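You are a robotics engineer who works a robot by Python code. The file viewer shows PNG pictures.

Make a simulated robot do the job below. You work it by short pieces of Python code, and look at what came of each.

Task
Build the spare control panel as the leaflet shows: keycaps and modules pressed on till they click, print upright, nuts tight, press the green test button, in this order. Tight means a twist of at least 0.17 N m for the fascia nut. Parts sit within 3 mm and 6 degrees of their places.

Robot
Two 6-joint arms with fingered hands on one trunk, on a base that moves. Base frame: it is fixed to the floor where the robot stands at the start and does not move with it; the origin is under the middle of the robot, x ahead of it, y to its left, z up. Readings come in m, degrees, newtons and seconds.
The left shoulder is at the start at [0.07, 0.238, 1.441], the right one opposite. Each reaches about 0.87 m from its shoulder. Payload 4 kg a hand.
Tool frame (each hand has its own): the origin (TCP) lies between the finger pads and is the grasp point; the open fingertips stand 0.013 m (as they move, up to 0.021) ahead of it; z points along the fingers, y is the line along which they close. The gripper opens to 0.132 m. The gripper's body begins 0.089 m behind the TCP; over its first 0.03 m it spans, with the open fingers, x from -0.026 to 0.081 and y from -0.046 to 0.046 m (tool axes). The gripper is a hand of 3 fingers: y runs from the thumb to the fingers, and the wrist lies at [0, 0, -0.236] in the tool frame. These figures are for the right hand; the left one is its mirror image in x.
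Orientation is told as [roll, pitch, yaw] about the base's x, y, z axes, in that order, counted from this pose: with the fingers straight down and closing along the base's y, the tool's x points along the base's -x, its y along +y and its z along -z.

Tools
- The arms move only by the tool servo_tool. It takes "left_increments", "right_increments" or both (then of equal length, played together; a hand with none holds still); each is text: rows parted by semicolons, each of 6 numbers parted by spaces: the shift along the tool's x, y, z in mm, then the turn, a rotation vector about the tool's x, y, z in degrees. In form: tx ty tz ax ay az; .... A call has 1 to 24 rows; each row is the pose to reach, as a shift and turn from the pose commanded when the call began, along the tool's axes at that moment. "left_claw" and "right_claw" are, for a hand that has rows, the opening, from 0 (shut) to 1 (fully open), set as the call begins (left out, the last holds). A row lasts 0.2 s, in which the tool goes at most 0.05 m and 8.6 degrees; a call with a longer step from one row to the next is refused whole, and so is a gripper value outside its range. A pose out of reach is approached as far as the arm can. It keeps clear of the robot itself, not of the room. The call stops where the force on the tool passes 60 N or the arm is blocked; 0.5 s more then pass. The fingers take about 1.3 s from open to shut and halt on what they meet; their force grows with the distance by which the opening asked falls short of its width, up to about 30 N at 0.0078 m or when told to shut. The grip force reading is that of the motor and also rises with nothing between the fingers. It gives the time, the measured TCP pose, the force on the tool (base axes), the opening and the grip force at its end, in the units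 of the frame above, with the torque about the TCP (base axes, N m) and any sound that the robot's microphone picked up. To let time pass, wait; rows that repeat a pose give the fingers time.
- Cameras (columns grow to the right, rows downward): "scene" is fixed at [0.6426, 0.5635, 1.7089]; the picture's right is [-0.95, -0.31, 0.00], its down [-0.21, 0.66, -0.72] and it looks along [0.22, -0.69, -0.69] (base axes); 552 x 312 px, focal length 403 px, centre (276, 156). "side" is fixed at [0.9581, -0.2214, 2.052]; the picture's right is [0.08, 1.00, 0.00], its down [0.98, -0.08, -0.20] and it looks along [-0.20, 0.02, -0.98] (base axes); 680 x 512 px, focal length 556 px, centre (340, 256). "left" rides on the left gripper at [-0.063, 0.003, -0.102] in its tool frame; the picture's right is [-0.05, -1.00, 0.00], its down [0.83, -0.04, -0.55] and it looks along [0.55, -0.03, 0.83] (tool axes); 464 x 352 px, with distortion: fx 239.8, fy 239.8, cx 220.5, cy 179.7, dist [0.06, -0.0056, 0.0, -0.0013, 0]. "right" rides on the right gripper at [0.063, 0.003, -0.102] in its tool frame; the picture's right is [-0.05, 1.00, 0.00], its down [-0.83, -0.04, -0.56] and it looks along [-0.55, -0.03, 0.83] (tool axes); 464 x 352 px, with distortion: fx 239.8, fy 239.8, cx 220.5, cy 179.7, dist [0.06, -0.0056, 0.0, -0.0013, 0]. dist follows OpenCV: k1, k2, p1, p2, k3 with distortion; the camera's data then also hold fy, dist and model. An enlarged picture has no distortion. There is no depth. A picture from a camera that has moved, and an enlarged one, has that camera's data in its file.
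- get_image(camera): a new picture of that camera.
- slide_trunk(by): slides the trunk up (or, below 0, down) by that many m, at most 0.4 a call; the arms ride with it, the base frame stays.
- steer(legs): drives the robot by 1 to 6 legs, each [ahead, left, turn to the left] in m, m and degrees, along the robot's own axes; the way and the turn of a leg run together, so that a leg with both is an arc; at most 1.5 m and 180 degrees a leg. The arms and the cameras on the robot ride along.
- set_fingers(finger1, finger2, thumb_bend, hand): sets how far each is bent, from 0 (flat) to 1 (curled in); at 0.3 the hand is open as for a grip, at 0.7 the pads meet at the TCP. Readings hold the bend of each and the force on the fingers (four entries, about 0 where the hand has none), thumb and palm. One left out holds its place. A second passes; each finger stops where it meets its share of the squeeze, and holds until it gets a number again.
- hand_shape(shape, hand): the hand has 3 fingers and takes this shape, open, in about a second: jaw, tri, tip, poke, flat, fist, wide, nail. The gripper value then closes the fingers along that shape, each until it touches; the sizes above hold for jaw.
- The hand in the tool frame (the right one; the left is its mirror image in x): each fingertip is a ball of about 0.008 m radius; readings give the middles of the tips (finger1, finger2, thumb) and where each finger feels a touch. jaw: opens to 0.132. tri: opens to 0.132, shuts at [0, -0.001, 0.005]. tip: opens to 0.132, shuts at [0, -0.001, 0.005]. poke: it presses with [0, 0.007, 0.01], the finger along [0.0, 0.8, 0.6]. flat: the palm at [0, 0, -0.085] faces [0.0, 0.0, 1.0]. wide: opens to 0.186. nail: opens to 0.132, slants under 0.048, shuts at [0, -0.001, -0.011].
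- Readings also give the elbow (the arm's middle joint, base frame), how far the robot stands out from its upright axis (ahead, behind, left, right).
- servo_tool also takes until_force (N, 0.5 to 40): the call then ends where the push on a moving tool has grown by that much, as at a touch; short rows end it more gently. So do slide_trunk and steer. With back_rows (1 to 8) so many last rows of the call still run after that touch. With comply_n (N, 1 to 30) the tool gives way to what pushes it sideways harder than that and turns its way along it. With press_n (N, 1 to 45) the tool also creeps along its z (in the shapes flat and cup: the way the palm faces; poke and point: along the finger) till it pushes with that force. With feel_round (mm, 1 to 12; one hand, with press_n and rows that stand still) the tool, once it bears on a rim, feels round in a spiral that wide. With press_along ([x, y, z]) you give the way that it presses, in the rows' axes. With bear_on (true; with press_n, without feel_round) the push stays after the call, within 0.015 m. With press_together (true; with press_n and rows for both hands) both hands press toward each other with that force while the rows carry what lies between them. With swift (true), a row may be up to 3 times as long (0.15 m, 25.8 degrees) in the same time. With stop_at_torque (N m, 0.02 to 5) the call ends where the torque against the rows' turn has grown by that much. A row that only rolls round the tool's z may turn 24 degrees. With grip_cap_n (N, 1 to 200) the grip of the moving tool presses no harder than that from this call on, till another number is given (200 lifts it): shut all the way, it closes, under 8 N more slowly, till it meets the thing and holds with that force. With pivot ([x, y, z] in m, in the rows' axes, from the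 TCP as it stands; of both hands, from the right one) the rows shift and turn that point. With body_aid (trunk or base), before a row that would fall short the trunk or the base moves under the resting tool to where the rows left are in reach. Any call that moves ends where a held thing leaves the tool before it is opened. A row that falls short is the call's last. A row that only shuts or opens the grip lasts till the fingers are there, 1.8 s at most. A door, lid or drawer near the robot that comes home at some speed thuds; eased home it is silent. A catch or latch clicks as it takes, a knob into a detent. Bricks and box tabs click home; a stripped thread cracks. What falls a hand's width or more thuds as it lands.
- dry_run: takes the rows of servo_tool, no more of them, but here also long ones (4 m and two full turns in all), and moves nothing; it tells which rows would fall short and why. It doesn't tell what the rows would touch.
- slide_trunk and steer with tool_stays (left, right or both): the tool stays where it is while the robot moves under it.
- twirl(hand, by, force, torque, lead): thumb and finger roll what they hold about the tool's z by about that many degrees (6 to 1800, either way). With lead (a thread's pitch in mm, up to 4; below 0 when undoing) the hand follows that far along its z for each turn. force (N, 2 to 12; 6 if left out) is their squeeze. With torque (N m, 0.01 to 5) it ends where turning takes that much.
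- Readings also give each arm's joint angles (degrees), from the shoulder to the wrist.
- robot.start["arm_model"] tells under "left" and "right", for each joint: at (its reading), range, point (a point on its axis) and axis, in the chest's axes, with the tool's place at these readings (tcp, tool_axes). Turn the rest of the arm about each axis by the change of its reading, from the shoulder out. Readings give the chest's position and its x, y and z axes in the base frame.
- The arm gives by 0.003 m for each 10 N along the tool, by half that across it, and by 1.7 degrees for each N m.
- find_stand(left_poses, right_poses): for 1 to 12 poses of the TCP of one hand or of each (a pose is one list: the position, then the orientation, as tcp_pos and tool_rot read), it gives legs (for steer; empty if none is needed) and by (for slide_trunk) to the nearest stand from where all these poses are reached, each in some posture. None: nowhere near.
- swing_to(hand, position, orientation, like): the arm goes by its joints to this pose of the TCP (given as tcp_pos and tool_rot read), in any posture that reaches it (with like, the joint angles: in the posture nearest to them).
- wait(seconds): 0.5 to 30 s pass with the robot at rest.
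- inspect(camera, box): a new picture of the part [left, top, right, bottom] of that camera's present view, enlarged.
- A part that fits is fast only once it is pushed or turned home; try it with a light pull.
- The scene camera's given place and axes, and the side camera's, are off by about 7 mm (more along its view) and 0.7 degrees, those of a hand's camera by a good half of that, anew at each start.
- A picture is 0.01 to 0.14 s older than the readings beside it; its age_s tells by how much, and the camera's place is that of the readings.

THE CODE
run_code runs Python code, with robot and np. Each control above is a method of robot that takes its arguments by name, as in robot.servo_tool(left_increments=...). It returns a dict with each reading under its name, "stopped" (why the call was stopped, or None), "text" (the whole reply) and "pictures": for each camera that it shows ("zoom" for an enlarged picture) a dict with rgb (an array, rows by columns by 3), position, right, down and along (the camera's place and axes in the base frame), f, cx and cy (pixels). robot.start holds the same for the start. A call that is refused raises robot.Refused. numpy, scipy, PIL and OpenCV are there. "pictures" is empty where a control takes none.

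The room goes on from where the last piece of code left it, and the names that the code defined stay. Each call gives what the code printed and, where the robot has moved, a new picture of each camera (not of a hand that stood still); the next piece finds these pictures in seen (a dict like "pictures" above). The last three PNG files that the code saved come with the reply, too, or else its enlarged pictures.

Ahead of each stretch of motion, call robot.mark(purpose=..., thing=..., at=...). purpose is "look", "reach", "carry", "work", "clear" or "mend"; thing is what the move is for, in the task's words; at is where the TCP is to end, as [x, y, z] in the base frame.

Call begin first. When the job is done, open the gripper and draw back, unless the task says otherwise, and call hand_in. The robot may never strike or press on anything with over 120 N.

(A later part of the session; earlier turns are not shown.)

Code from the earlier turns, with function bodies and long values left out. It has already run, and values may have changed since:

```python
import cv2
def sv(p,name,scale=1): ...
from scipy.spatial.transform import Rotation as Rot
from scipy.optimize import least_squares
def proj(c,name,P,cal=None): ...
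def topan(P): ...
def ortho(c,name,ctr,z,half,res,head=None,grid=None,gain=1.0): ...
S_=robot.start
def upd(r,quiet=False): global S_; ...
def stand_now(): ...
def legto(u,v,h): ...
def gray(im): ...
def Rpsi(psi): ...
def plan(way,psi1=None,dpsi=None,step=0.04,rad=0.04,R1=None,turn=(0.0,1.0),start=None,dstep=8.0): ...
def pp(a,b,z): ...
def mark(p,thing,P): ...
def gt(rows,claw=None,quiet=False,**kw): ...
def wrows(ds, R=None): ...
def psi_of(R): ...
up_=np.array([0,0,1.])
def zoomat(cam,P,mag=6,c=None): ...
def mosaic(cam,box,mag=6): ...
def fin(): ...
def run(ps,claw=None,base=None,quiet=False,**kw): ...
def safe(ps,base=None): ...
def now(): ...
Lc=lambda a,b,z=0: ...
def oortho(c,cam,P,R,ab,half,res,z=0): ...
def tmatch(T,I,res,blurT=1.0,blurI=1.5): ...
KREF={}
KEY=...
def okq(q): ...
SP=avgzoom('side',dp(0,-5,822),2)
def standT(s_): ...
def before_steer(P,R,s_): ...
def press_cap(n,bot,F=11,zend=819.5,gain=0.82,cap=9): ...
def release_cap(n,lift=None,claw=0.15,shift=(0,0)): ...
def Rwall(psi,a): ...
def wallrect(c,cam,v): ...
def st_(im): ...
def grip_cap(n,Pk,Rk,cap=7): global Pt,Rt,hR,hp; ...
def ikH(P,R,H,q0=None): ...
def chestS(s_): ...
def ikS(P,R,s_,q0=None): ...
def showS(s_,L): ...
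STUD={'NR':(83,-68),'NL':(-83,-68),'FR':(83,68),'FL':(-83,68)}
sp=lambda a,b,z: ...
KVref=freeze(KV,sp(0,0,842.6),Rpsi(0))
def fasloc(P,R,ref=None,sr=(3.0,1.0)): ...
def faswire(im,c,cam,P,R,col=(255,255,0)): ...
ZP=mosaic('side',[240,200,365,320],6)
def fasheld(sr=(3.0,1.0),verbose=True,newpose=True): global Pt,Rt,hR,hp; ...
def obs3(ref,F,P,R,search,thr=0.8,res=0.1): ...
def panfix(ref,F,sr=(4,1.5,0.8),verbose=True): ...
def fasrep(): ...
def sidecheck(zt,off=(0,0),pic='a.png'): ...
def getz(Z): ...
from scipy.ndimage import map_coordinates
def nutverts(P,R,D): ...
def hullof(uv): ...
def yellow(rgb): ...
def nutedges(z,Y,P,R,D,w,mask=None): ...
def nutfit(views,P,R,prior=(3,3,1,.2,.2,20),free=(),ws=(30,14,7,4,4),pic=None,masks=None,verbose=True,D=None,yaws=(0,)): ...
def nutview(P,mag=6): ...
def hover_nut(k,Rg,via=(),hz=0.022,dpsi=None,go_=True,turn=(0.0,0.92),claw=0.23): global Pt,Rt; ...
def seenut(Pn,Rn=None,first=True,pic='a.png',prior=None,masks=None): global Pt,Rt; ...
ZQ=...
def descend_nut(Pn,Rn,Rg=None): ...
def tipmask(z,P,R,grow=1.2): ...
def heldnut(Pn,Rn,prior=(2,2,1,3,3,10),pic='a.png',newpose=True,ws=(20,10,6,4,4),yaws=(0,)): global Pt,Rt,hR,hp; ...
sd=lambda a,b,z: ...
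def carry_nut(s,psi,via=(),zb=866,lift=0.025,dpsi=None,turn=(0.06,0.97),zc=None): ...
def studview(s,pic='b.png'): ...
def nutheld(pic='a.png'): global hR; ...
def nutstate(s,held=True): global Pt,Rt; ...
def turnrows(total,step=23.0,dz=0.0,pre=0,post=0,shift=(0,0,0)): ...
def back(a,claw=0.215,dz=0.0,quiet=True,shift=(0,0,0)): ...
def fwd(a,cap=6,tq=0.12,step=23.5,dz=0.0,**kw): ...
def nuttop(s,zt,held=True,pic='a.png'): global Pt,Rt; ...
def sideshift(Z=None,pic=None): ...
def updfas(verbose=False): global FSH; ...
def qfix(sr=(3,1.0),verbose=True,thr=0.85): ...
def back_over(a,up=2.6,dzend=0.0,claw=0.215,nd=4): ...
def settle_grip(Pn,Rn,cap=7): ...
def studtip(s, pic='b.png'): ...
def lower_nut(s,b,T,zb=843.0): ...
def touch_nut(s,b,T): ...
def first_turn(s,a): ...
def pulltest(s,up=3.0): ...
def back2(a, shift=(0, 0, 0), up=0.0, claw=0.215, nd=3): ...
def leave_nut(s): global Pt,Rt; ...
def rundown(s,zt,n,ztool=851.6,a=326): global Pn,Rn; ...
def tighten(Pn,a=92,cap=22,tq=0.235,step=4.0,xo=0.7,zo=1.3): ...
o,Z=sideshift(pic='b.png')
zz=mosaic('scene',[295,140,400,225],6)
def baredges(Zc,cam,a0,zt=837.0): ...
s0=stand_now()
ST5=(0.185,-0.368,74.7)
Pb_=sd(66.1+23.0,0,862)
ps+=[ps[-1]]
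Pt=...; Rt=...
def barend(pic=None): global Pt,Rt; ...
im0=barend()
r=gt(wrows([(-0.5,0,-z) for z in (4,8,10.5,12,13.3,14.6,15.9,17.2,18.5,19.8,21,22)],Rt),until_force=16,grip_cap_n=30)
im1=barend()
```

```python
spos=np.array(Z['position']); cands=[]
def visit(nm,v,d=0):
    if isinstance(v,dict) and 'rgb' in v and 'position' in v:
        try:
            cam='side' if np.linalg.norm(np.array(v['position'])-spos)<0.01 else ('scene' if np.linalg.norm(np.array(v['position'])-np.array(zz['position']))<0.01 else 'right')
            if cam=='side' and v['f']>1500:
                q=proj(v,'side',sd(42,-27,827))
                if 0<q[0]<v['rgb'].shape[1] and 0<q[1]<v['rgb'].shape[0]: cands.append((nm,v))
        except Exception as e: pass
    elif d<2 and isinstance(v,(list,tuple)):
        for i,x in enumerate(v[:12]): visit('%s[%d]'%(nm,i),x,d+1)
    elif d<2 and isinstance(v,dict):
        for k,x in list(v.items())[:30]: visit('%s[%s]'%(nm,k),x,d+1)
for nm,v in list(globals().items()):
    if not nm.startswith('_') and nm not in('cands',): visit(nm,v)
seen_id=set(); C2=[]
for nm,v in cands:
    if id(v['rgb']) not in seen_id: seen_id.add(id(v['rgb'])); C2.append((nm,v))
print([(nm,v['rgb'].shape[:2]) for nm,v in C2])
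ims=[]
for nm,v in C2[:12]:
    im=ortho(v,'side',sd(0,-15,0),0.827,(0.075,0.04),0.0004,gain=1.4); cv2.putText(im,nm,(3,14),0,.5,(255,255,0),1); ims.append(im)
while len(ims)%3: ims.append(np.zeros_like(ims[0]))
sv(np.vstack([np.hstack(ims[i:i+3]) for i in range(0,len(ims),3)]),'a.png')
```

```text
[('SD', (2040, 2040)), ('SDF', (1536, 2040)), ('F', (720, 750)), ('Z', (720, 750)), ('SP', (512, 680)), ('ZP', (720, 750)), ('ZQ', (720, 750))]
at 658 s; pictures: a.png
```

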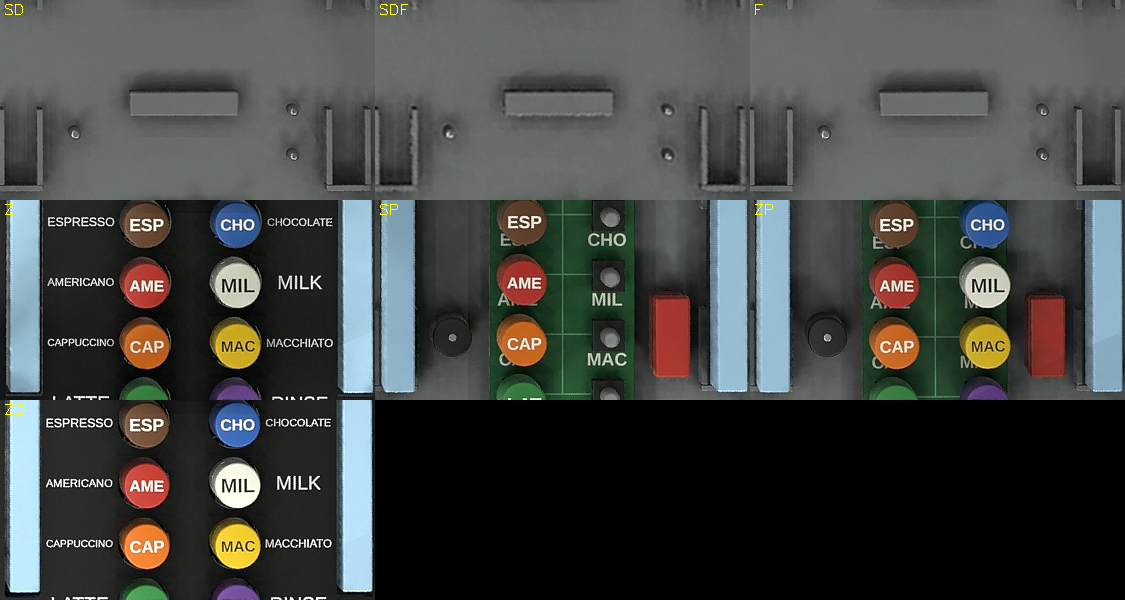

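```python
def shift(A,B,a,b,z,h,sr=2.5,res=0.05):
    off,s=tmatch(oortho(A,'side',sd(0,0,z),Rpsi(0),(a,b),h,res),oortho(B,'side',sd(0,0,z),Rpsi(0),(a,b),h+sr,res),res,3.0,3.0); return (np.round(off,2).tolist() if off is not None else None),round(float(s),2)
print('SP->ZP relay',shift(SP,ZP,44,-18,827,8),shift(SP,ZP,44,-39,827,8),'buzzer',shift(SP,ZP,-44,-30,827,8),'bars',shift(SP,ZP,66,-44,837,7),shift(SP,ZP,-66,-44,837,7))
print('caps',[shift(SP,ZP,-18,b,843,5) for b in (18,-6,-30)],'pcb',[shift(SP,ZP,0,b,823,3) for b in (18,-6,-30)])
# outline centres
def blob(Zc,a,b,z,h,fn,res=0.04):
    im=ortho(Zc,'side',sd(a,b,0),z/1000,h/1000,res/1000).astype(float); m=fn(im); n_,lab,st,cen=cv2.connectedComponentsWithStats(m.astype(np.uint8)); j=1+st[1:,4].argmax()
    x,y,w,hh=st[j,:4]; return np.round([a+(x)*res-h,a+(x+w)*res-h,b+h-y*res,b+h-(y+hh)*res],2)
red=lambda im:(im[...,0]>im[...,1]*1.9)&(im[...,0]>55)
print('relay box l,r,far,near',blob(ZP,44,-29,827,20,red),blob(SP,44,-29,827,20,red))
# caps: fit the near-right arc of the top rim
for nm,(a_,b_) in KEY.items():
    b_=b_-18; out=[]
    for Zc in (ZP,):
        im=cv2.GaussianBlur(ortho(Zc,'side',sd(a_-0.4,b_-0.7,0),0.843,0.012,0.00004).astype(np.float32),(0,0),3); pts=[]
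        for t_ in np.radians(np.arange(-130,45,4)):
            rr=np.arange(7.8,10.2,0.02); x=300+rr*np.cos(t_)/0.04-.5; y=300-rr*np.sin(t_)/0.04-.5
            pr=np.stack([map_coordinates(im[...,c],[y,x],order=1) for c in range(3)],1); g=np.linalg.norm(pr[4:]-pr[:-4],axis=1); j=g.argmax(); pts.append((t_,rr[j+2]))
        pts=np.array(pts); so=least_squares(lambda p:p[0]*np.cos(pts[:,0])+p[1]*np.sin(pts[:,0])+8.85-pts[:,1],[0,0],loss='cauchy',f_scale=0.08); out.append(np.round(so.x,2).tolist())
    print(nm,out,end='; ')
print('\nleft bar',baredges(ZP,'side',-66),baredges(Z,'side',-66))
print('display ZP->now',shift(ZP,Z,-10,57,837,5),shift(ZP,Z,12,57,837,5),'caps ZP->now',[shift(ZP,Z,a,b,843,5)[0] for a in (-18,18) for b in (17,-7,-31,-55)])
```

```text
SP->ZP relay ([0.11, -0.03], 0.97) ([0.15, 0.03], 0.84) buzzer ([-0.01, -0.06], 0.94) bars ([0.02, 0.03], 0.99) ([0.02, 0.02], 0.98)
caps [([-1.1, -1.16], 1.0), ([-1.01, -1.17], 1.0), ([-0.92, -1.16], 0.99)] pcb [([-1.12, -1.1], 0.96), ([-1.01, -1.11], 0.97), ([-0.92, -1.09], 0.97)]
relay box l,r,far,near [ 36.88  51.12 -14.   -45.88] [ 35.    51.16 -13.64 -45.96]
ESP [[-0.17, 0.1]]; AME [[0.03, 0.09]]; CAP [[0.09, 0.07]]; LAT [[0.04, 0.12]]; CHO [[-0.42, -0.07]]; MIL [[-0.0, 0.2]]; MAC [[0.05, 0.18]]; RIN [[-0.24, 0.23]]; 
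left bar ([[-7.1, 5.7], [-7.1, 5.8]], np.float64(49.7), np.float64(-49.9)) ([[-5.8, 5.7], [-5.7, 5.8]], np.float64(49.6), np.float64(-49.7))
display ZP->now ([0.01, 0.01], 1.0) ([0.0, 0.01], 1.0) caps ZP->now [[-0.0, -0.0], [-0.0, -0.0], [-0.0, 0.0], [-0.01, 0.0], [-0.0, 0.0], [0.0, 0.0], [0.0, 0.0], [-0.0, -0.0]]
at 658 s; pictures: none, as the robot has not moved
```

```python
def capmatch(ref,cam,P,R,nm,ab,zz):
    K=KREF[nm]; best=None
    for th in np.arange(-2,2.01,0.25):
        Pc=P+R@Lc(ab[0],ab[1],zz); Rc=R@Rot.from_euler('z',-th,degrees=True).as_matrix()
        off,s=tmatch(oortho(K[0],K[1],K[2],K[3],(0,0),6.0,0.05),oortho(ref,cam,Pc,Rc,(0,0),8.0,0.05),0.05,3.0 if cam=='side' else 2.0,2.0)
        if off is not None and (best is None or s>best[0]): best=(s,th,off)
    return best
for title,ref in (('side',(ZP,'side',sd(0,0,834.9),Rpsi(0),8.05)),('hand',(KVref[0],'right',KVref[2],KVref[3],0.0))):
    print(title)
    for nm,(a_,b_) in KEY.items():
        b=capmatch(ref[0],ref[1],ref[2],ref[3],nm,(a_-0.4,b_-18.7),ref[4])
        if b and b[0]>0.85: print('  ',nm,'score %.2f angle %.2f off'%(b[0],b[1]),np.round(b[2],2))
```

```text
side
   ESP score 0.99 angle -0.25 off [-0.1  -0.01]
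   AME score 0.98 angle -0.25 off [ 0.24 -0.14]
   CAP score 0.99 angle 1.25 off [-0.06 -0.04]
   LAT score 0.99 angle 0.25 off [0.5  0.07]
   CHO score 0.99 angle 0.50 off [0.27 0.17]
   MIL score 0.99 angle 0.75 off [ 0.25 -0.26]
   MAC score 0.97 angle 1.00 off [ 0.38 -0.16]
   RIN score 0.99 angle 1.25 off [0.09 0.11]
hand
   ESP score 0.94 angle -0.75 off [-0.3   0.32]
   AME score 0.98 angle -0.25 off [-0.02  0.17]
   CHO score 0.95 angle 0.50 off [0.19 0.46]
   MIL score 0.92 angle 0.75 off [ 0.13 -0.01]
   MAC score 0.93 angle 0.75 off [ 0.21 -0.02]
   RIN score 0.98 angle 1.00 off [-0.12  0.18]
at 658 s; pictures: none, as the robot has not moved
```

```python
Pb_=sd(-66.0-23.6,0,860)
ps=plan([Pt+up_*0.018,Pb_+up_*0.010,Pb_],R1=Rpsi(0),dpsi=-psi_of(Rt),start=(Pt,Rt),rad=0.010); ps=[(Pt+up_*0.007,Rt)]+ps[1:] if ps[0][0][2]<Pt[2]+0.007 else ps; ps+=[ps[-1]]
print([tuple(int(x) for x in np.round(topan(p[0])*1000)) for p in ps])
if safe(ps):
    mark('mend','light bar module',Pb_-up_*0.01)
    r=run(ps); print(r.get('heard')); Pt,Rt=qfix(sr=(6,2,1))
    tips=[np.round(topan(Pt+Rt@np.array(t_))*1000-topan(sd(0,0,0))*1000,1) for t_ in S_['right_fingertips']]; print(tips)
    Z2=mosaic('side',[240,200,365,320],6); print('right bar now',baredges(Z2,'side',66),'was',baredges(ZQ,'side',66))
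```

```text
[(81, 0, 868), (42, 0, 869), (2, 0, 869), (-37, 0, 869), (-77, 0, 870), (-90, 0, 860), (-90, 0, 860)]
rows 7 ik err 0.0000 qmin [-43.  10.   0. 102.  10. -94. -13.] qmax [ -9.  32.   0. 122.  24. -76.   2.] qend [ -9.  10.   0. 102.  10. -93. -13.]
t 659.4 stop None | pan [-86.7  -2.9 856.1] rpy [-0.7, -0.1] psi -0.1 F [-0.1, -0.4, -0.6] T [-0.02, 0.01, 0.02] w 0.0298 gf 0.1 q [-9.9, 9.0, 0.0, 102.5, 8.6, -93.1, -13.3] H 1.4268
   extra {"right joints allow a turn about the tool's z of": [180.0, -150.0]}
None
pnp [-0.67  0.02 -0.2 ] [-0.08  0.03 -0.01] n 17 med 0.019 out 0 tool [-89.54  -2.24 856.24] psi 0.01
[array([-112.2,  -13.8,  849.9]), array([-113.7,   10.3,  849.8]), array([-65.7,  -1.1, 853. ])]
right bar now ([[-6.1, 5.4], [-5.7, 5.8]], np.float64(49.7), np.float64(-49.6)) was ([[-6.0, 5.5], [-5.8, 5.7]], np.float64(49.7), np.float64(-49.6))
at 659 s; pictures: scene, right, side, z.png
```

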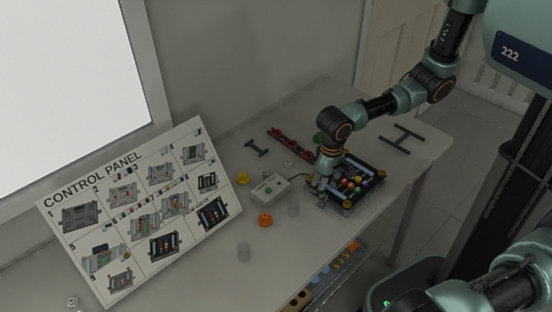

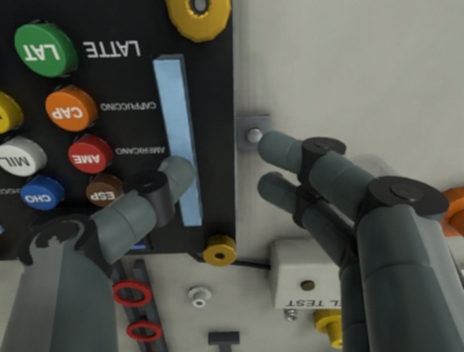

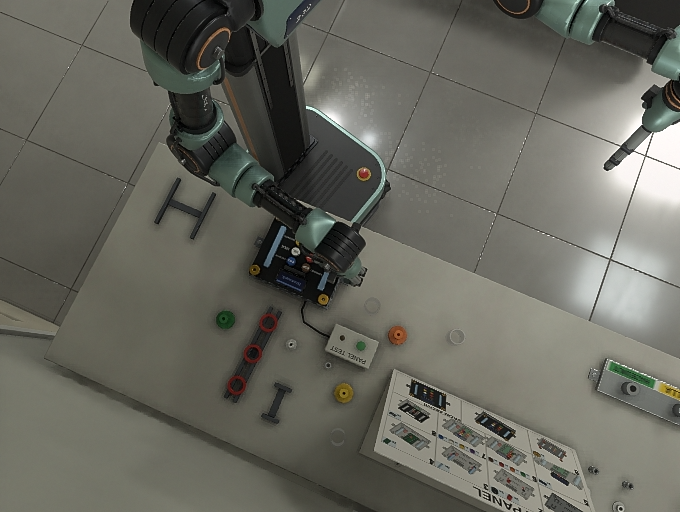

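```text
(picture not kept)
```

```python
import inspect as _i
r=robot.get_image(camera='right'); 
from PIL import Image
Image.fromarray(r['pictures']['right']['rgb']).resize((928,704)).save('a.png')
r=robot.inspect(camera='side',box=[220,170,400,340]); Image.fromarray(r['pictures']['zoom']['rgb']).save('b.png')
r=robot.get_image(camera='scene'); Image.fromarray(r['pictures']['scene']['rgb']).resize((1104,624)).save('c.png')
print({k:v for k,v in S_.items() if k.startswith('right')})
```

```text
{'right_tcp_pos': [0.7396, -0.2038, 0.8561], 'right_tool_rot': [-0.7, -0.1, -27.9], 'right_ft_force': [-0.1, -0.4, -0.6], 'right_wrist_torque': [-0.02, 0.01, 0.02], 'right_grip_width': 0.0298, 'right_finger_force': 0.1, 'right_shape': 'tip', 'right_bend': [0.61, 0.6, 0.61], 'right_finger forces': [0.1, 0.0, 0.0, 0.1, 0.0, 0.0], 'right_fingertips': [[0.0119, 0.0229, 0.006], [-0.0122, 0.0244, 0.0061], [-0.0008, -0.0236, 0.0036]], 'right_joint angles': [-9.9, 9.0, 0.0, 102.5, 8.6, -93.1, -13.3], 'right_elbow': [0.5289, -0.4368, 1.1103], "right joints allow a turn about the tool's z of": [180.0, -150.0]}
at 659 s; pictures: a.png, b.png, c.png
```

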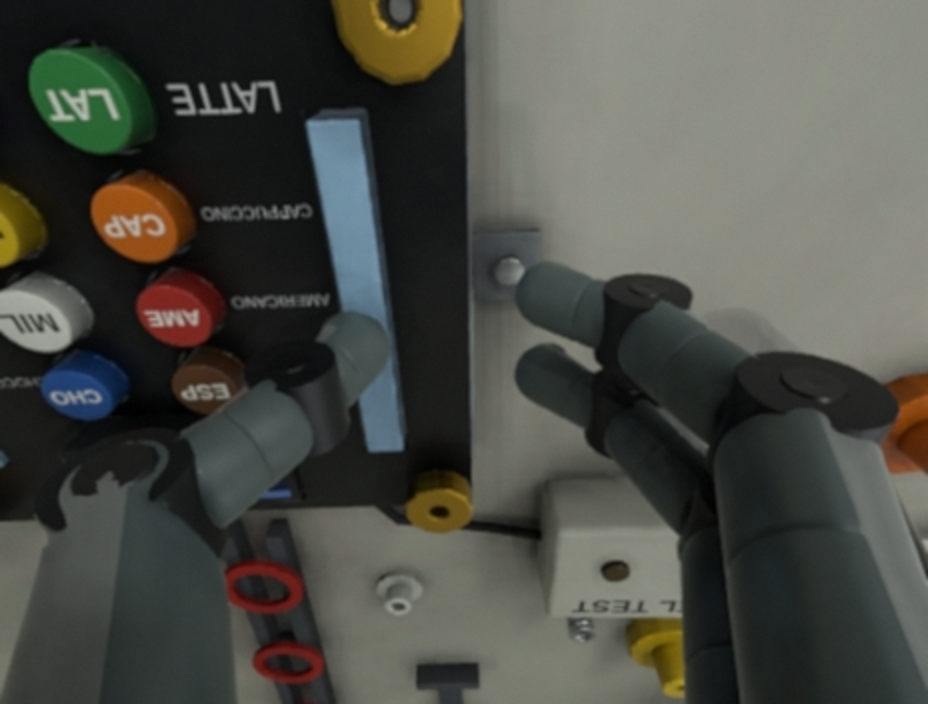

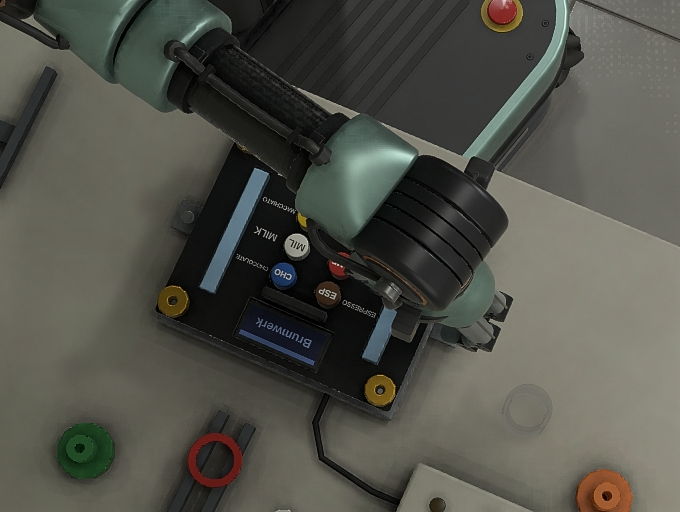

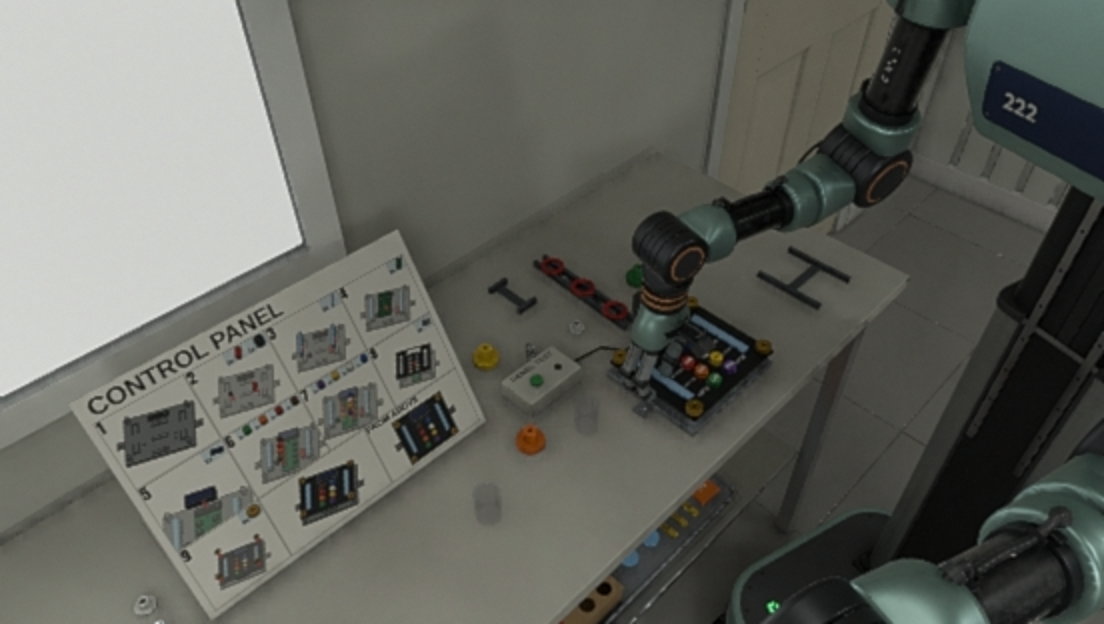

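```python
mark('mend','light bar',Pt-up_*0.008)
r=gt(wrows([(0,0,-z) for z in (2,4,6,7.5,9,10.5,12,13.5,15,16)],Rt),until_force=16)
print(r.get('heard'),r['stopped'],r['right_finger forces'],r['right_fingertips'],r['right_tcp_pos'],r['right_ft_force'])
print(r['text'][:1500])
```

```text
t 661.9 stop stopped in row 10 (right hand): the force on the tool changed by as much as was asked; the commanded pose now lies on the row's line, as far along as the tool got | pan [-87.3  -0.3 851. ] rpy [-0.9, -0.2] psi -0.1 F [0.2, -0.3, 3.1] T [-0.07, 0.07, 0.01] w 0.0297 gf 0.0 q [-9.7, 9.1, 0.0, 101.2, 8.6, -92.2, -13.4] H 1.4265
   extra {'right_touch': [None, None, [0.0007, -0.0268, 0.0146]], "right joints allow a turn about the tool's z of": [180.0, -150.0], 'stopped in row 10 (right hand)': "the force on the tool changed by as much as was asked; the commanded pose now lies on the row's line, as far along as the tool got"}
None stopped in row 10 (right hand): the force on the tool changed by as much as was asked; the commanded pose now lies on the row's line, as far along as the tool got [0.0, 0.1, 0.0, 0.0, 3.1, 0.0] [[0.0119, 0.0229, 0.006], [-0.0122, 0.0244, 0.0061], [-0.0008, -0.0236, 0.0036]] [0.7422, -0.2045, 0.851] [0.2, -0.3, 3.1]
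t: 661.9
left_tcp_pos: [0.5622, 0.3686, 1.0699]
left_tool_rot: [0.1, 0.1, 47.0]
left_ft_force: [0.1, 0.3, -0.6]
left_wrist_torque: [-0.01, -0.01, 0.03]
left_grip_width: 0.1318
left_finger_force: 0.0
left_shape: jaw
left_bend: [0.3, 0.3, 0.3]
left_finger forces: [0.0, 0.1, 0.0, 0.1, 0.0, 0.0]
left_fingertips: [[-0.0114, 0.0749, 0.0047], [0.0125, 0.0747, 0.0046], [0.0001, -0.0748, 0.004]]
left_joint angles: [52.3, 0.0, 0.0, 53.0, -0.1, -105.3, 90.0]
left_elbow: [0.3473, 0.1347, 1.2535]
right_tcp_pos: [0.7422, -0.2045, 0.851]
right_tool_rot: [-0.9, -0.2, -27.9]
right_ft_force: [0.2, -0.3, 3.1]
right_wrist_torque: [-0.07, 0.07, 0.01]
right_grip_width: 0.0297
right_finger_force: 0.0
right_shape: tip
right_bend: [0.61, 0.6, 0.61]
right_finger forces: [0.0, 0.1, 0.0, 0.0, 3.1, 0.0]
right_fingertips: [[0.0119, 0.0229, 0.006], [-0.0122, 0.0244, 0.0061], [-0.0008, -0.0236, 0.0036]]
right_touch: [-, -, [0.0007, -0.0268, 0.0146]]
right_joint angles: [-9.7, 9.1, 0.0, 101.2, 8.6, -92.2, -13.4]
right_elbow: [0.5329, -0.4382, 1.1107]
right joints allow a turn about the tool's z of: [180.0, -150.0]
trunk travel left (down, up): [-0.872, 0.068]
robot x, y, heading: [0.2867, -0.2722, 46.9]
stands out: [0.744, 0.263, 0.321, 0.342]
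chest position: [0.2902, -0.2711, 1.4265]
chest axes: [[0.683, 0.7304, -0.0024], [-0.7304, 0.683, 0.0], [0.0017, 0.0017, 1.0]]
stopped in row 10 (right hand): the force on the tool changed by as much as was asked; the commanded pose now lies on the row's line, as far a
at 662 s; pictures: scene, right, side
```

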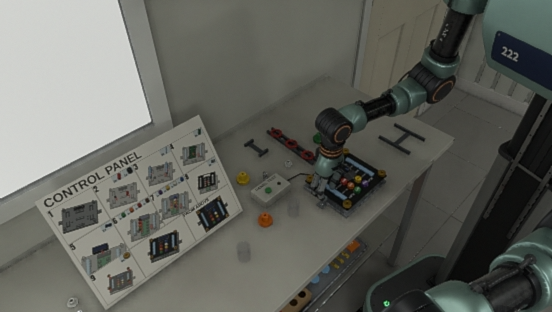

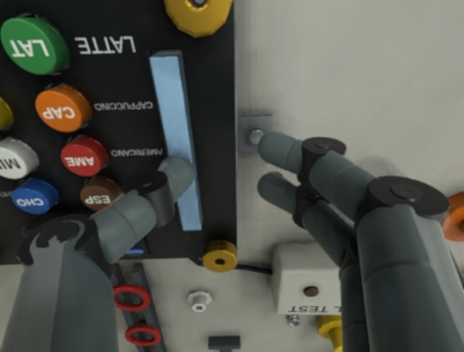

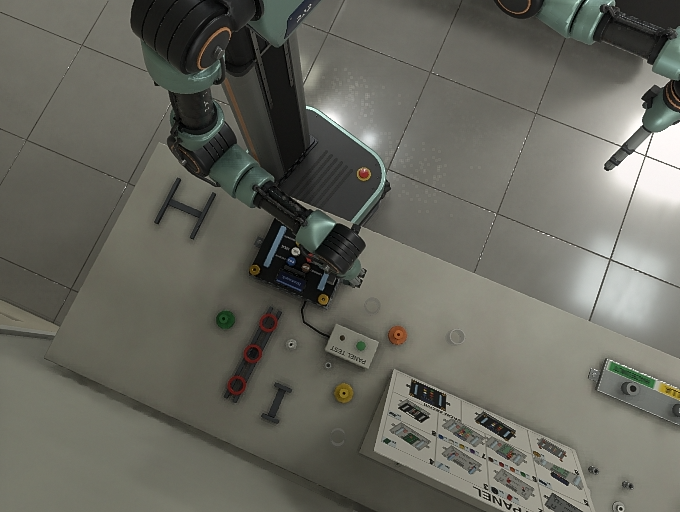

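```python
Pt,Rt=qfix(verbose=False); print(np.round(topan(Pt)*1000,1),psi_of(Rt))
def overnut(s,psi,z):
    R=Rpsi(psi); return sd(*STUD[s],z)-R@np.array([0.0,0.0013,0.0]),R
Pg,Rg=overnut('NL',-15,863.0)
P1=Pt.copy(); P1[2]=0.872; P2=Pg.copy(); P2[2]=0.872
ps=plan([P1,P2,Pg],R1=Rg,dpsi=-15-psi_of(Rt),start=(Pt,Rt),rad=0.008,turn=(0.2,0.85),step=0.03)
for P,R in ps: print(np.round(topan(P)*1000,1),round(psi_of(R),1))
print(safe(ps))
```

```text
[-89.2  -0.3 850. ] -0.014777992331346468
[-89.2  -0.3 861.8] -0.0
[-87.5 -16.5 872. ] -4.0
[-85.  -39.9 872. ] -9.8
[-82.5 -63.3 871.8] -15.0
[-81.9 -68.7 863. ] -15.0
rows 5 ik err 0.0002 qmin [-14.  -4.   0. 102.  -4. -96. -13.] qmax [ -9.   9.   0. 109.   9. -94.  -1.] qend [-14.  -4.   0. 108.  -4. -94.  -1.]
True
at 662 s; pictures: scene, side, z.png
```

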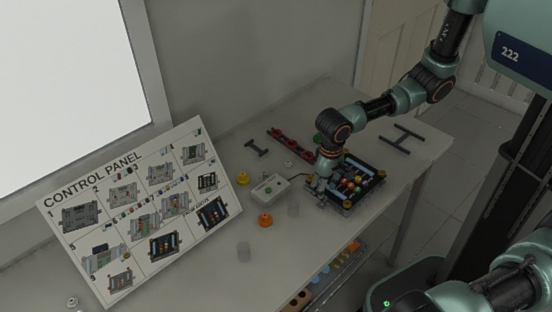

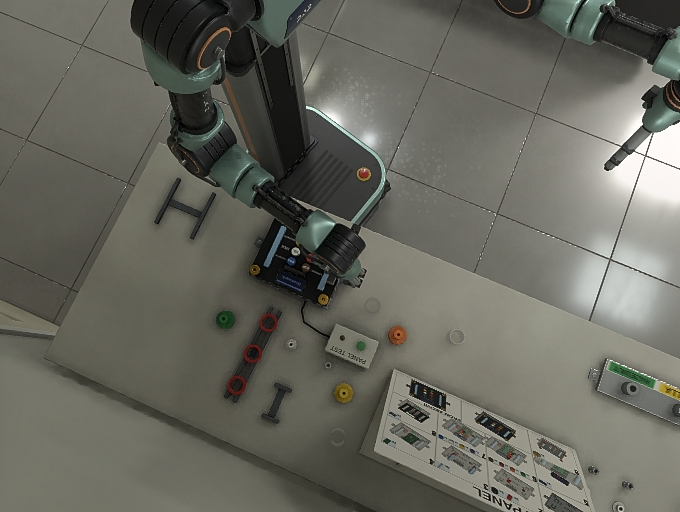

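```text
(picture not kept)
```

```python
mark('mend','fascia nut',Pg)
ps=[(Pt+up_*0.005,Rt)]+ps
r=run(ps,claw=0.215); print(r.get('heard'))
Pn,Rn=nuttop('NL',847.5)
print(np.round(topan(Pt)*1000,1),psi_of(Rt))
```

```text
t 663.5 stop None | pan [-79.4 -68.8 861.6] rpy [0.3, 0.3] psi -14.9 F [0.5, 0.2, 0.7] T [-0.04, 0.01, -0.03] w 0.0281 gf 0.0 q [-15.2, -3.7, 0.0, 108.7, -3.2, -93.1, -1.6] H 1.4266
   extra {"right joints allow a turn about the tool's z of": [170.0, -170.0]}
None
nut top z 847.23 off [0.3  0.16] yaw 19.9 | tool z 861.80 nut in tool [-1.2   1.95 14.57] n 15
[-81.2 -69.8 861.8] -14.746802003301298
at 663 s; pictures: scene, right, side, z.png, a.png
```

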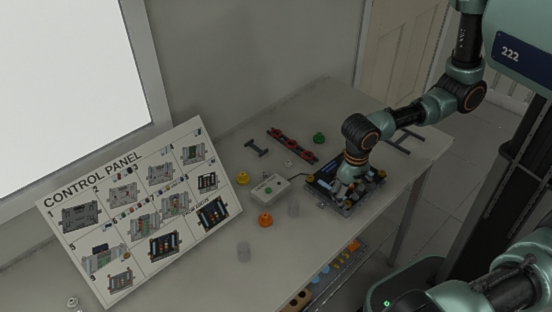

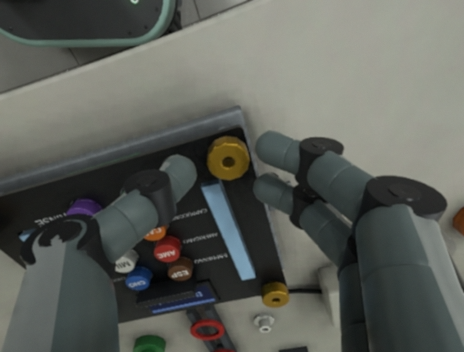

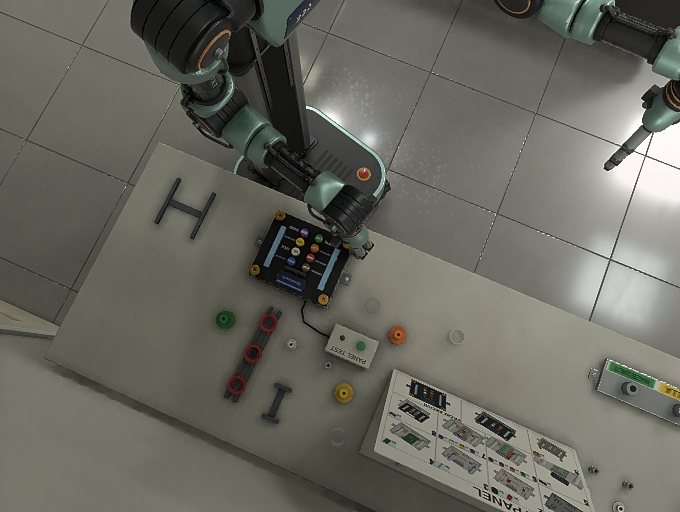

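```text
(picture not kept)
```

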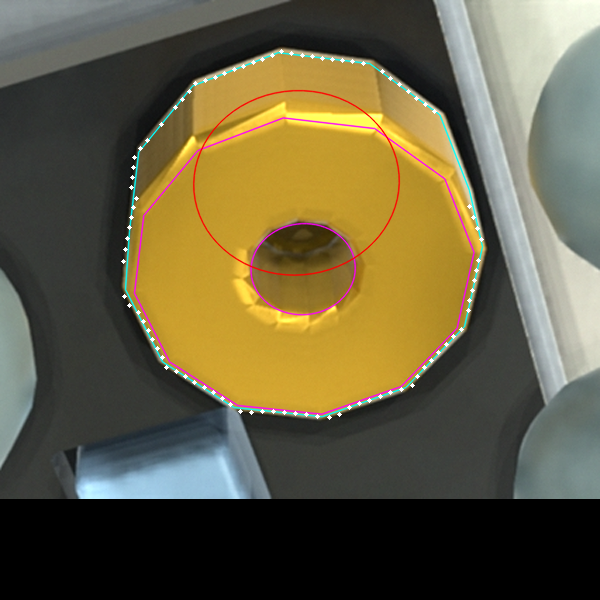

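```python
def down_on(s,xo=0.3,yo=1.3,zo=1.6):
    global Pt,Rt
    e=Rt.T@(Pn-Pt)*1000; sh=np.array([e[0]-xo,e[1]-yo,e[2]-zo])
    rows=[(sh[0]*0.7,sh[1]*0.7,sh[2]*0.25),(sh[0],sh[1],sh[2]*0.6),(sh[0],sh[1],sh[2]*0.88),tuple(sh)]
    r=gt(rows,until_force=4); print(r.get('heard'),r['right_finger forces'])
    return nuttop(s,847.4)
Pn,Rn=down_on('NL')
print(np.round(topan(Pt)*1000,1),psi_of(Rt))
```

```text
t 664.5 stop None | pan [-79.9 -67.5 849.1] rpy [0.3, 0.3] psi -14.8 F [-1.4, -0.6, 0.0] T [0.01, 0.01, 0.04] w 0.0281 gf 0.1 q [-14.9, -3.2, 0.0, 106.1, -2.7, -90.8, -1.3] H 1.4266
   extra {"right joints allow a turn about the tool's z of": [170.0, -170.0]}
None [0.0, 0.0, 0.0, 0.0, 0.1, 0.0]
nut top z 847.40 off [0.22 0.09] yaw 19.9 | tool z 848.71 nut in tool [0.02 1.31 1.32] n 15
[-81.7 -68.6 848.7] -14.759254135527357
at 665 s; pictures: scene, right, side, z.png, a.png
```

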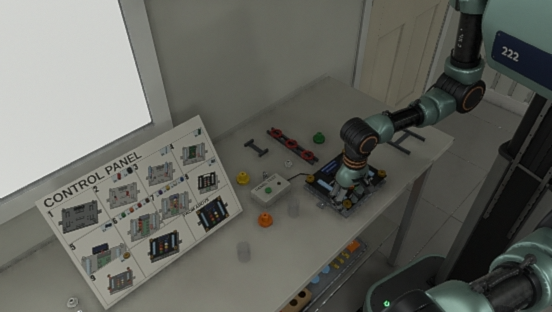

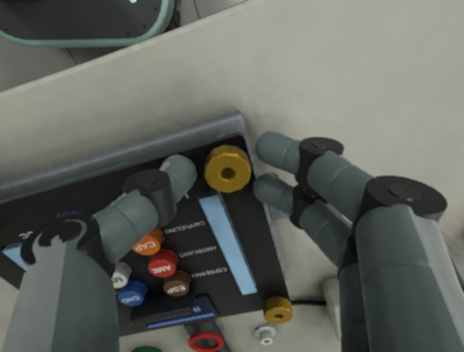

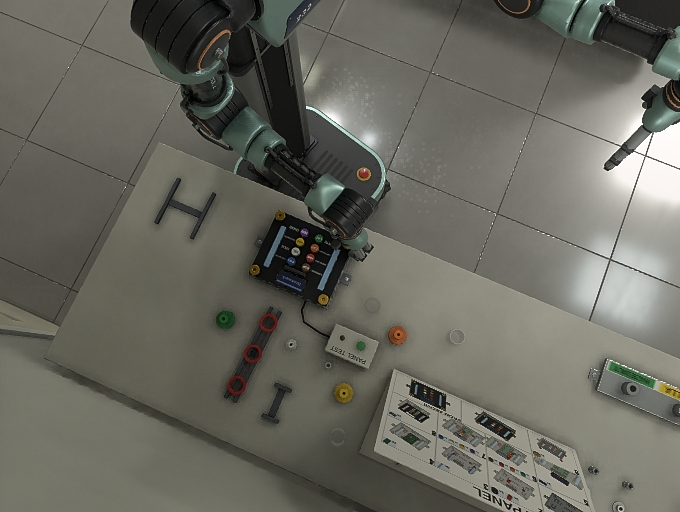

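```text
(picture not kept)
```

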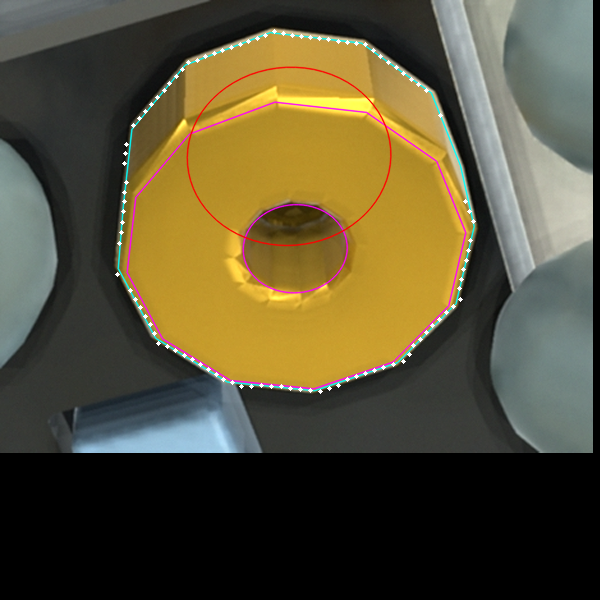

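```python
def ease(Pn,a=38,cap=22,step=3.8,xo=0.0):
    e=Rt.T@(Pn-Pt)*1000; sh=(float(np.clip(e[0]-xo,-1.4,1.4)),float(np.clip((e[1]-1.3)*0.8,-1,1)),0.0); pv=[(e[0]-sh[0])/1000,(e[1]-sh[1])/1000,0.0]
    n=int(round(a/step)); rows=[(*sh,0,0,0)]+[(*sh,0,0,-a*(i+1)/n) for i in range(n)]
    q0=S_['right_joint angles'][6]; r=gt(rows,pivot=[float(x) for x in pv],stop_at_torque=0.33,quiet=True,claw=0,grip_cap_n=cap)
    print('ease t %.1f turned %.1f F'%(r['t'],r['right_joint angles'][6]-q0),r['right_ft_force'],'T',r['right_wrist_torque'],'w',r['right_grip_width'],'gf',r['right_finger_force'],r['right_finger forces'],r['right_fingertips'],r.get('heard'),r['stopped']); return r
Y0={'NL':psi_of(Rn)%30}
mark('mend','fascia nut',Pt)
r=ease(Pn,38)
Pn,Rn=nuttop('NL',847.4)
print(np.round(topan(Pt)*1000,1),psi_of(Rt))
```

```text
ease t 668.2 turned -37.7 F [-3.4, 0.5, -0.3] T [0.03, 0.08, -0.06] w 0.0097 gf 22.3 [12.2, 10.1, 0.1, 0.0, 19.0, 0.0] [[0.0122, 0.0108, 0.004], [-0.0114, 0.0095, 0.0039], [-0.0003, -0.012, 0.0032]] None None
nut top z 847.60 off [ 0.05 -0.01] yaw 24.4 | tool z 847.95 nut in tool [-0.09  2.32  0.37] n 9
[-80.9 -67.5 847.9] 22.924679580372867
at 668 s; pictures: scene, right, side, z.png, a.png
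```

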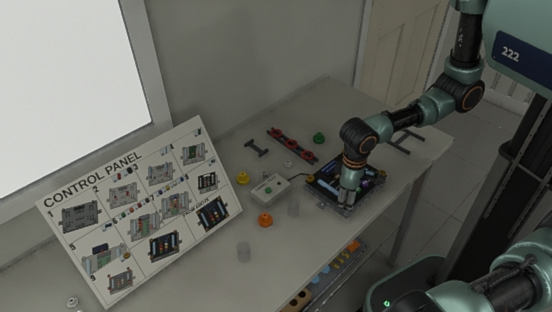

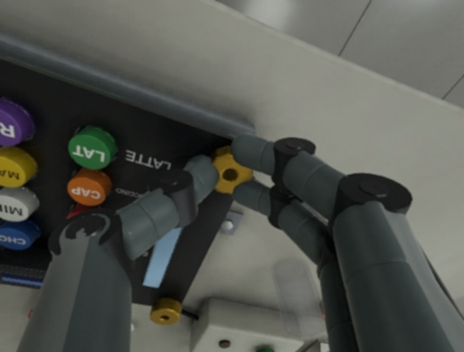

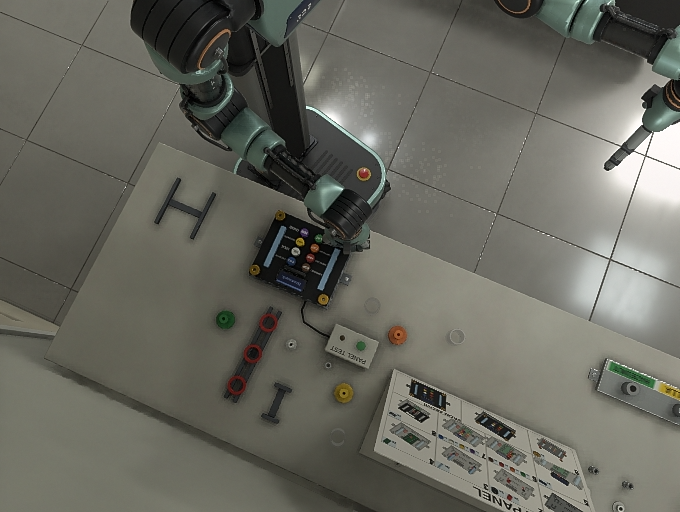

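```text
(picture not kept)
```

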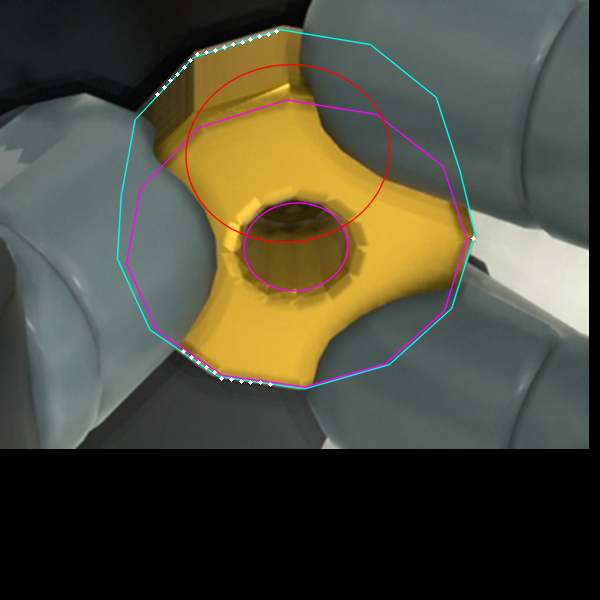

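```python
def retight(a0=14,a=62,tq=0.235,step=3.2,pv=None,cap=22):
    pv=pv or [0.0002,0.0017,0.0]
    q0=S_['right_joint angles'][6]
    n=int(round(a0/4.7)); r=gt([(0,0,0,0,0,a0*(i+1)/n) for i in range(n)],pivot=pv,stop_at_torque=0.25,quiet=True)
    print('pre   turned %.1f F'%(r['right_joint angles'][6]-q0),r['right_ft_force'],'T',r['right_wrist_torque'],r.get('heard'),r['stopped'])
    if r['stopped']: return r
    n=min(24,int(round(a/step))); r=gt([(0,0,0,0,0,a*(i+1)/n) for i in range(n)],pivot=pv,stop_at_torque=tq,quiet=True)
    print('tight t %.1f turned %.1f F'%(r['t'],r['right_joint angles'][6]-q0),r['right_ft_force'],'T',r['right_wrist_torque'],'w',r['right_grip_width'],'gf',r['right_finger_force'],r['right_finger forces'],r['right_fingertips'],r.get('heard'),r['stopped']); return r
r=retight(14,60)
Pn,Rn=nuttop('NL',847.4)
print(np.round(topan(Pt)*1000,1),psi_of(Rt))
```

```text
pre   turned 13.4 F [-2.6, -0.1, 0.5] T [0.03, -0.02, 0.09] None None
tight t 674.8 turned 73.3 F [-3.3, 7.5, -0.3] T [-0.02, -0.04, 0.15] w 0.0081 gf 22.3 [14.3, 14.4, 0.0, 0.0, 17.0, 0.1] [[0.0122, 0.0038, 0.0027], [-0.0121, 0.014, 0.0051], [-0.0003, -0.0115, 0.0029]] None None
nut top z 847.90 off [ 0.01 -0.04] yaw 23.5 | tool z 848.04 nut in tool [-3.12  2.54  0.11] n 31
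[-83.9 -72.3 848. ] -50.52459679609785
at 675 s; pictures: scene, right, side, z.png, a.png
```

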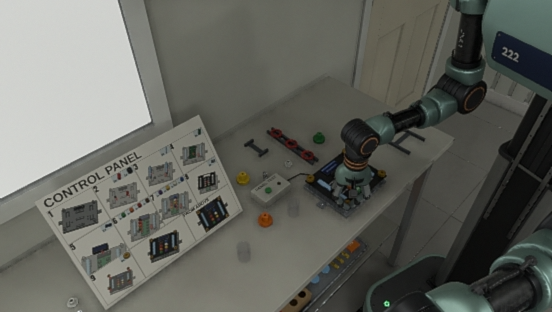

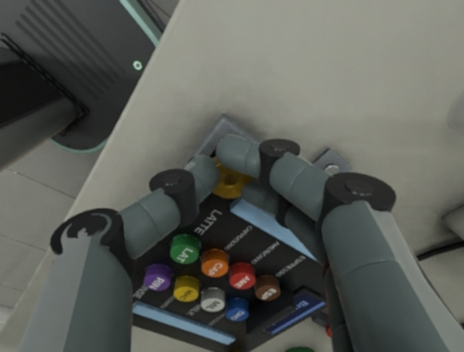

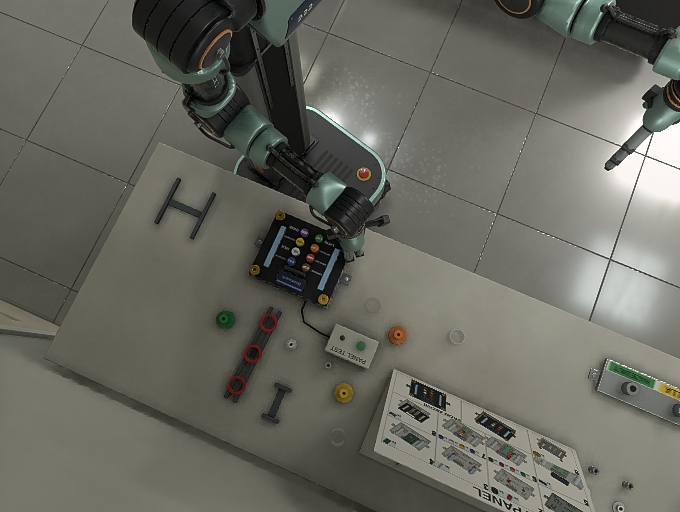

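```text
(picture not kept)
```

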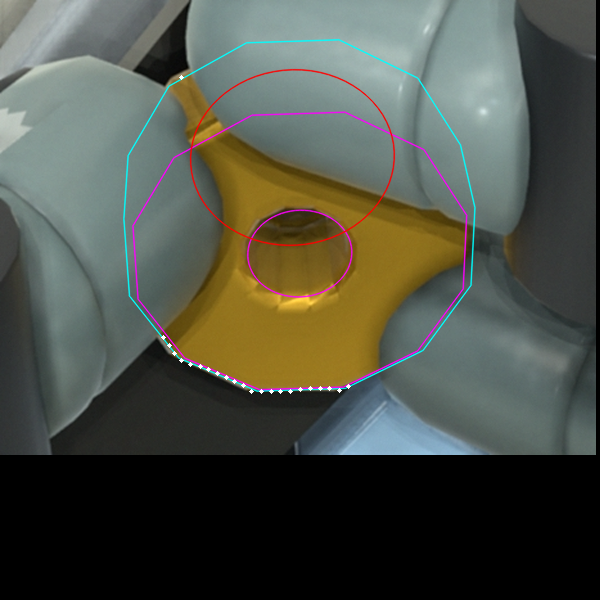

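```python
r=back2(48); print(r.get('heard'),r['right_finger forces'])
Pn,Rn=nuttop('NL',847.4)
print(np.round(topan(Pt)*1000,1),psi_of(Rt))
```

```text
back  z 847.3 q7 -14 F [0.5, -0.5, -0.3] None
None [0.1, 0.0, 0.1, 0.0, 0.0, 0.0]
nut top z 847.39 off [0.17 0.12] yaw 22.3 | tool z 847.79 nut in tool [-0.78  1.18  0.4 ] n 15
[-81.8 -69.1 847.8] -2.6456626071797302
at 678 s; pictures: scene, right, side, z.png, a.png
```

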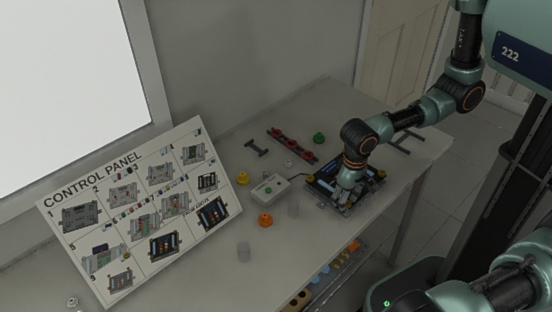

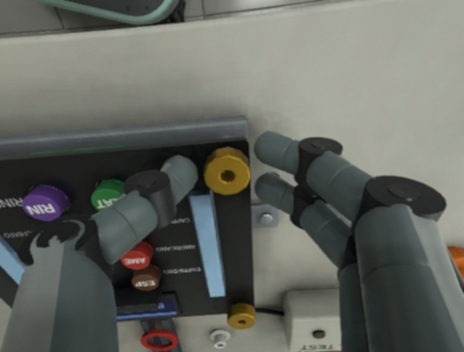

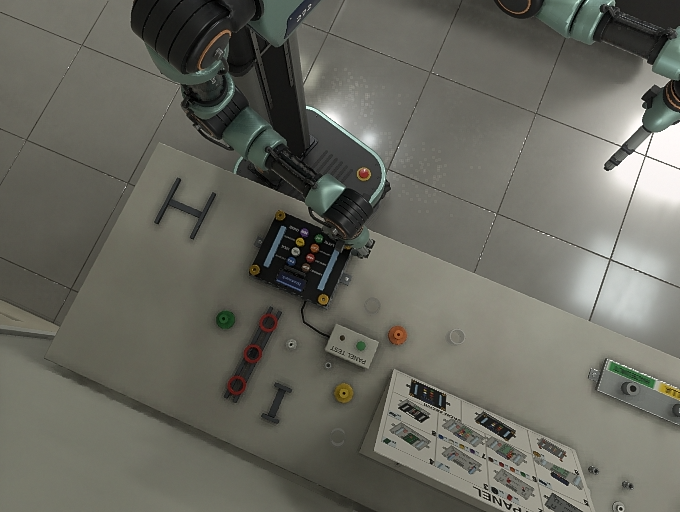

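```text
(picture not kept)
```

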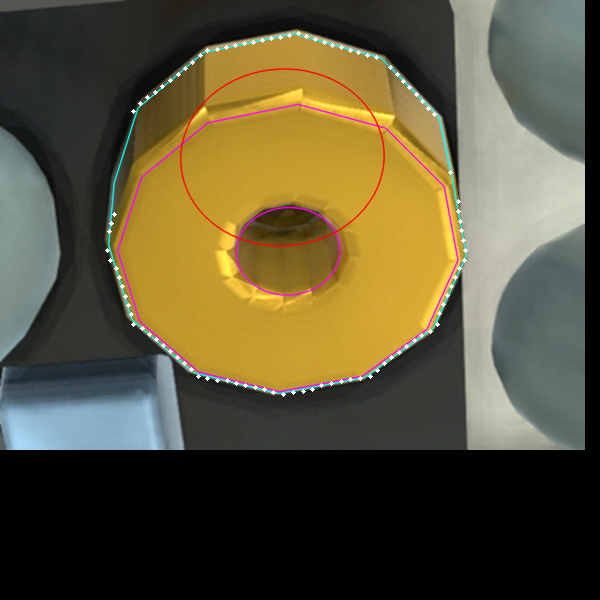

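```python
def tighten2(Pn,a=45,cap=22,tq=0.235,step=3.0,xo=0.7,zo=1.3):
    e=Rt.T@(Pn-Pt)*1000; sh=(float(np.clip(e[0]-xo,-1.5,1.5)),float(np.clip((e[1]-1.3)*0.8,-1,1)),float(np.clip(e[2]-zo,-1.0,0.8))); pv=[(e[0]-sh[0])/1000,(e[1]-sh[1])/1000,0.0]
    n=min(23,int(round(a/step))); rows=[(*sh,0,0,0)]+[(*sh,0,0,a*(i+1)/n) for i in range(n)]
    q0=S_['right_joint angles'][6]; r=gt(rows,pivot=[float(x) for x in pv],stop_at_torque=tq,quiet=True,claw=0,grip_cap_n=cap)
    print('tight t %.1f turned %.1f F'%(r['t'],r['right_joint angles'][6]-q0),r['right_ft_force'],'T',r['right_wrist_torque'],'w',r['right_grip_width'],'gf',r['right_finger_force'],r['right_finger forces'],r['right_fingertips'],r.get('heard'),r['stopped']); return r
r=tighten2(Pn,42)
Pn,Rn=nuttop('NL',847.4)
print(np.round(topan(Pt)*1000,1),psi_of(Rt))
```

```text
tight t 680.7 turned 23.3 F [-1.1, 2.4, -0.1] T [0.0, 0.01, 0.18] w 0.0105 gf 22.8 [16.7, 11.1, 0.0, 0.1, 20.6, 0.1] [[0.0124, 0.0116, 0.0042], [-0.0118, 0.0118, 0.0051], [-0.0002, -0.0134, 0.0036]] None stopped in row 10 (right hand): the torque grew by the amount asked; the commanded pose is now the measured one
nut top z 847.66 off [ 0.07 -0.02] yaw 21.5 | tool z 848.55 nut in tool [0.6  2.53 0.89] n 18
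[-80.6 -68.9 848.5] -25.884861944289213
at 681 s; pictures: scene, right, side, z.png, a.png
```

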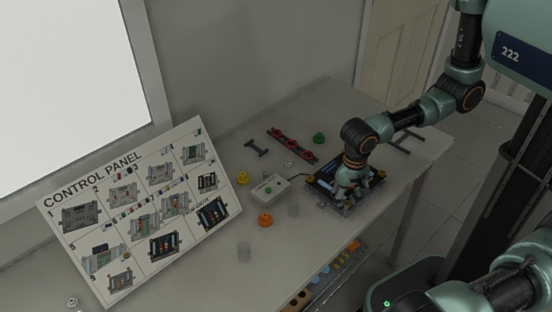

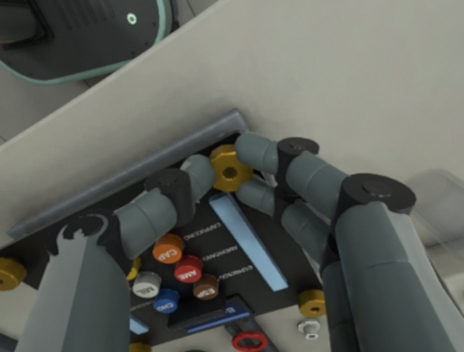

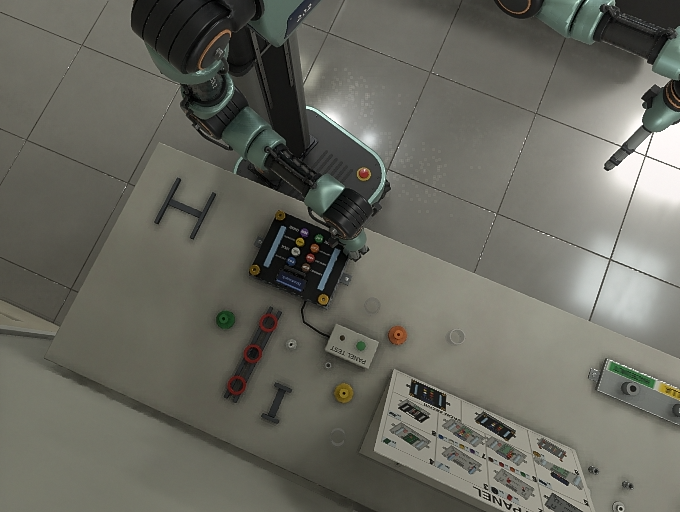

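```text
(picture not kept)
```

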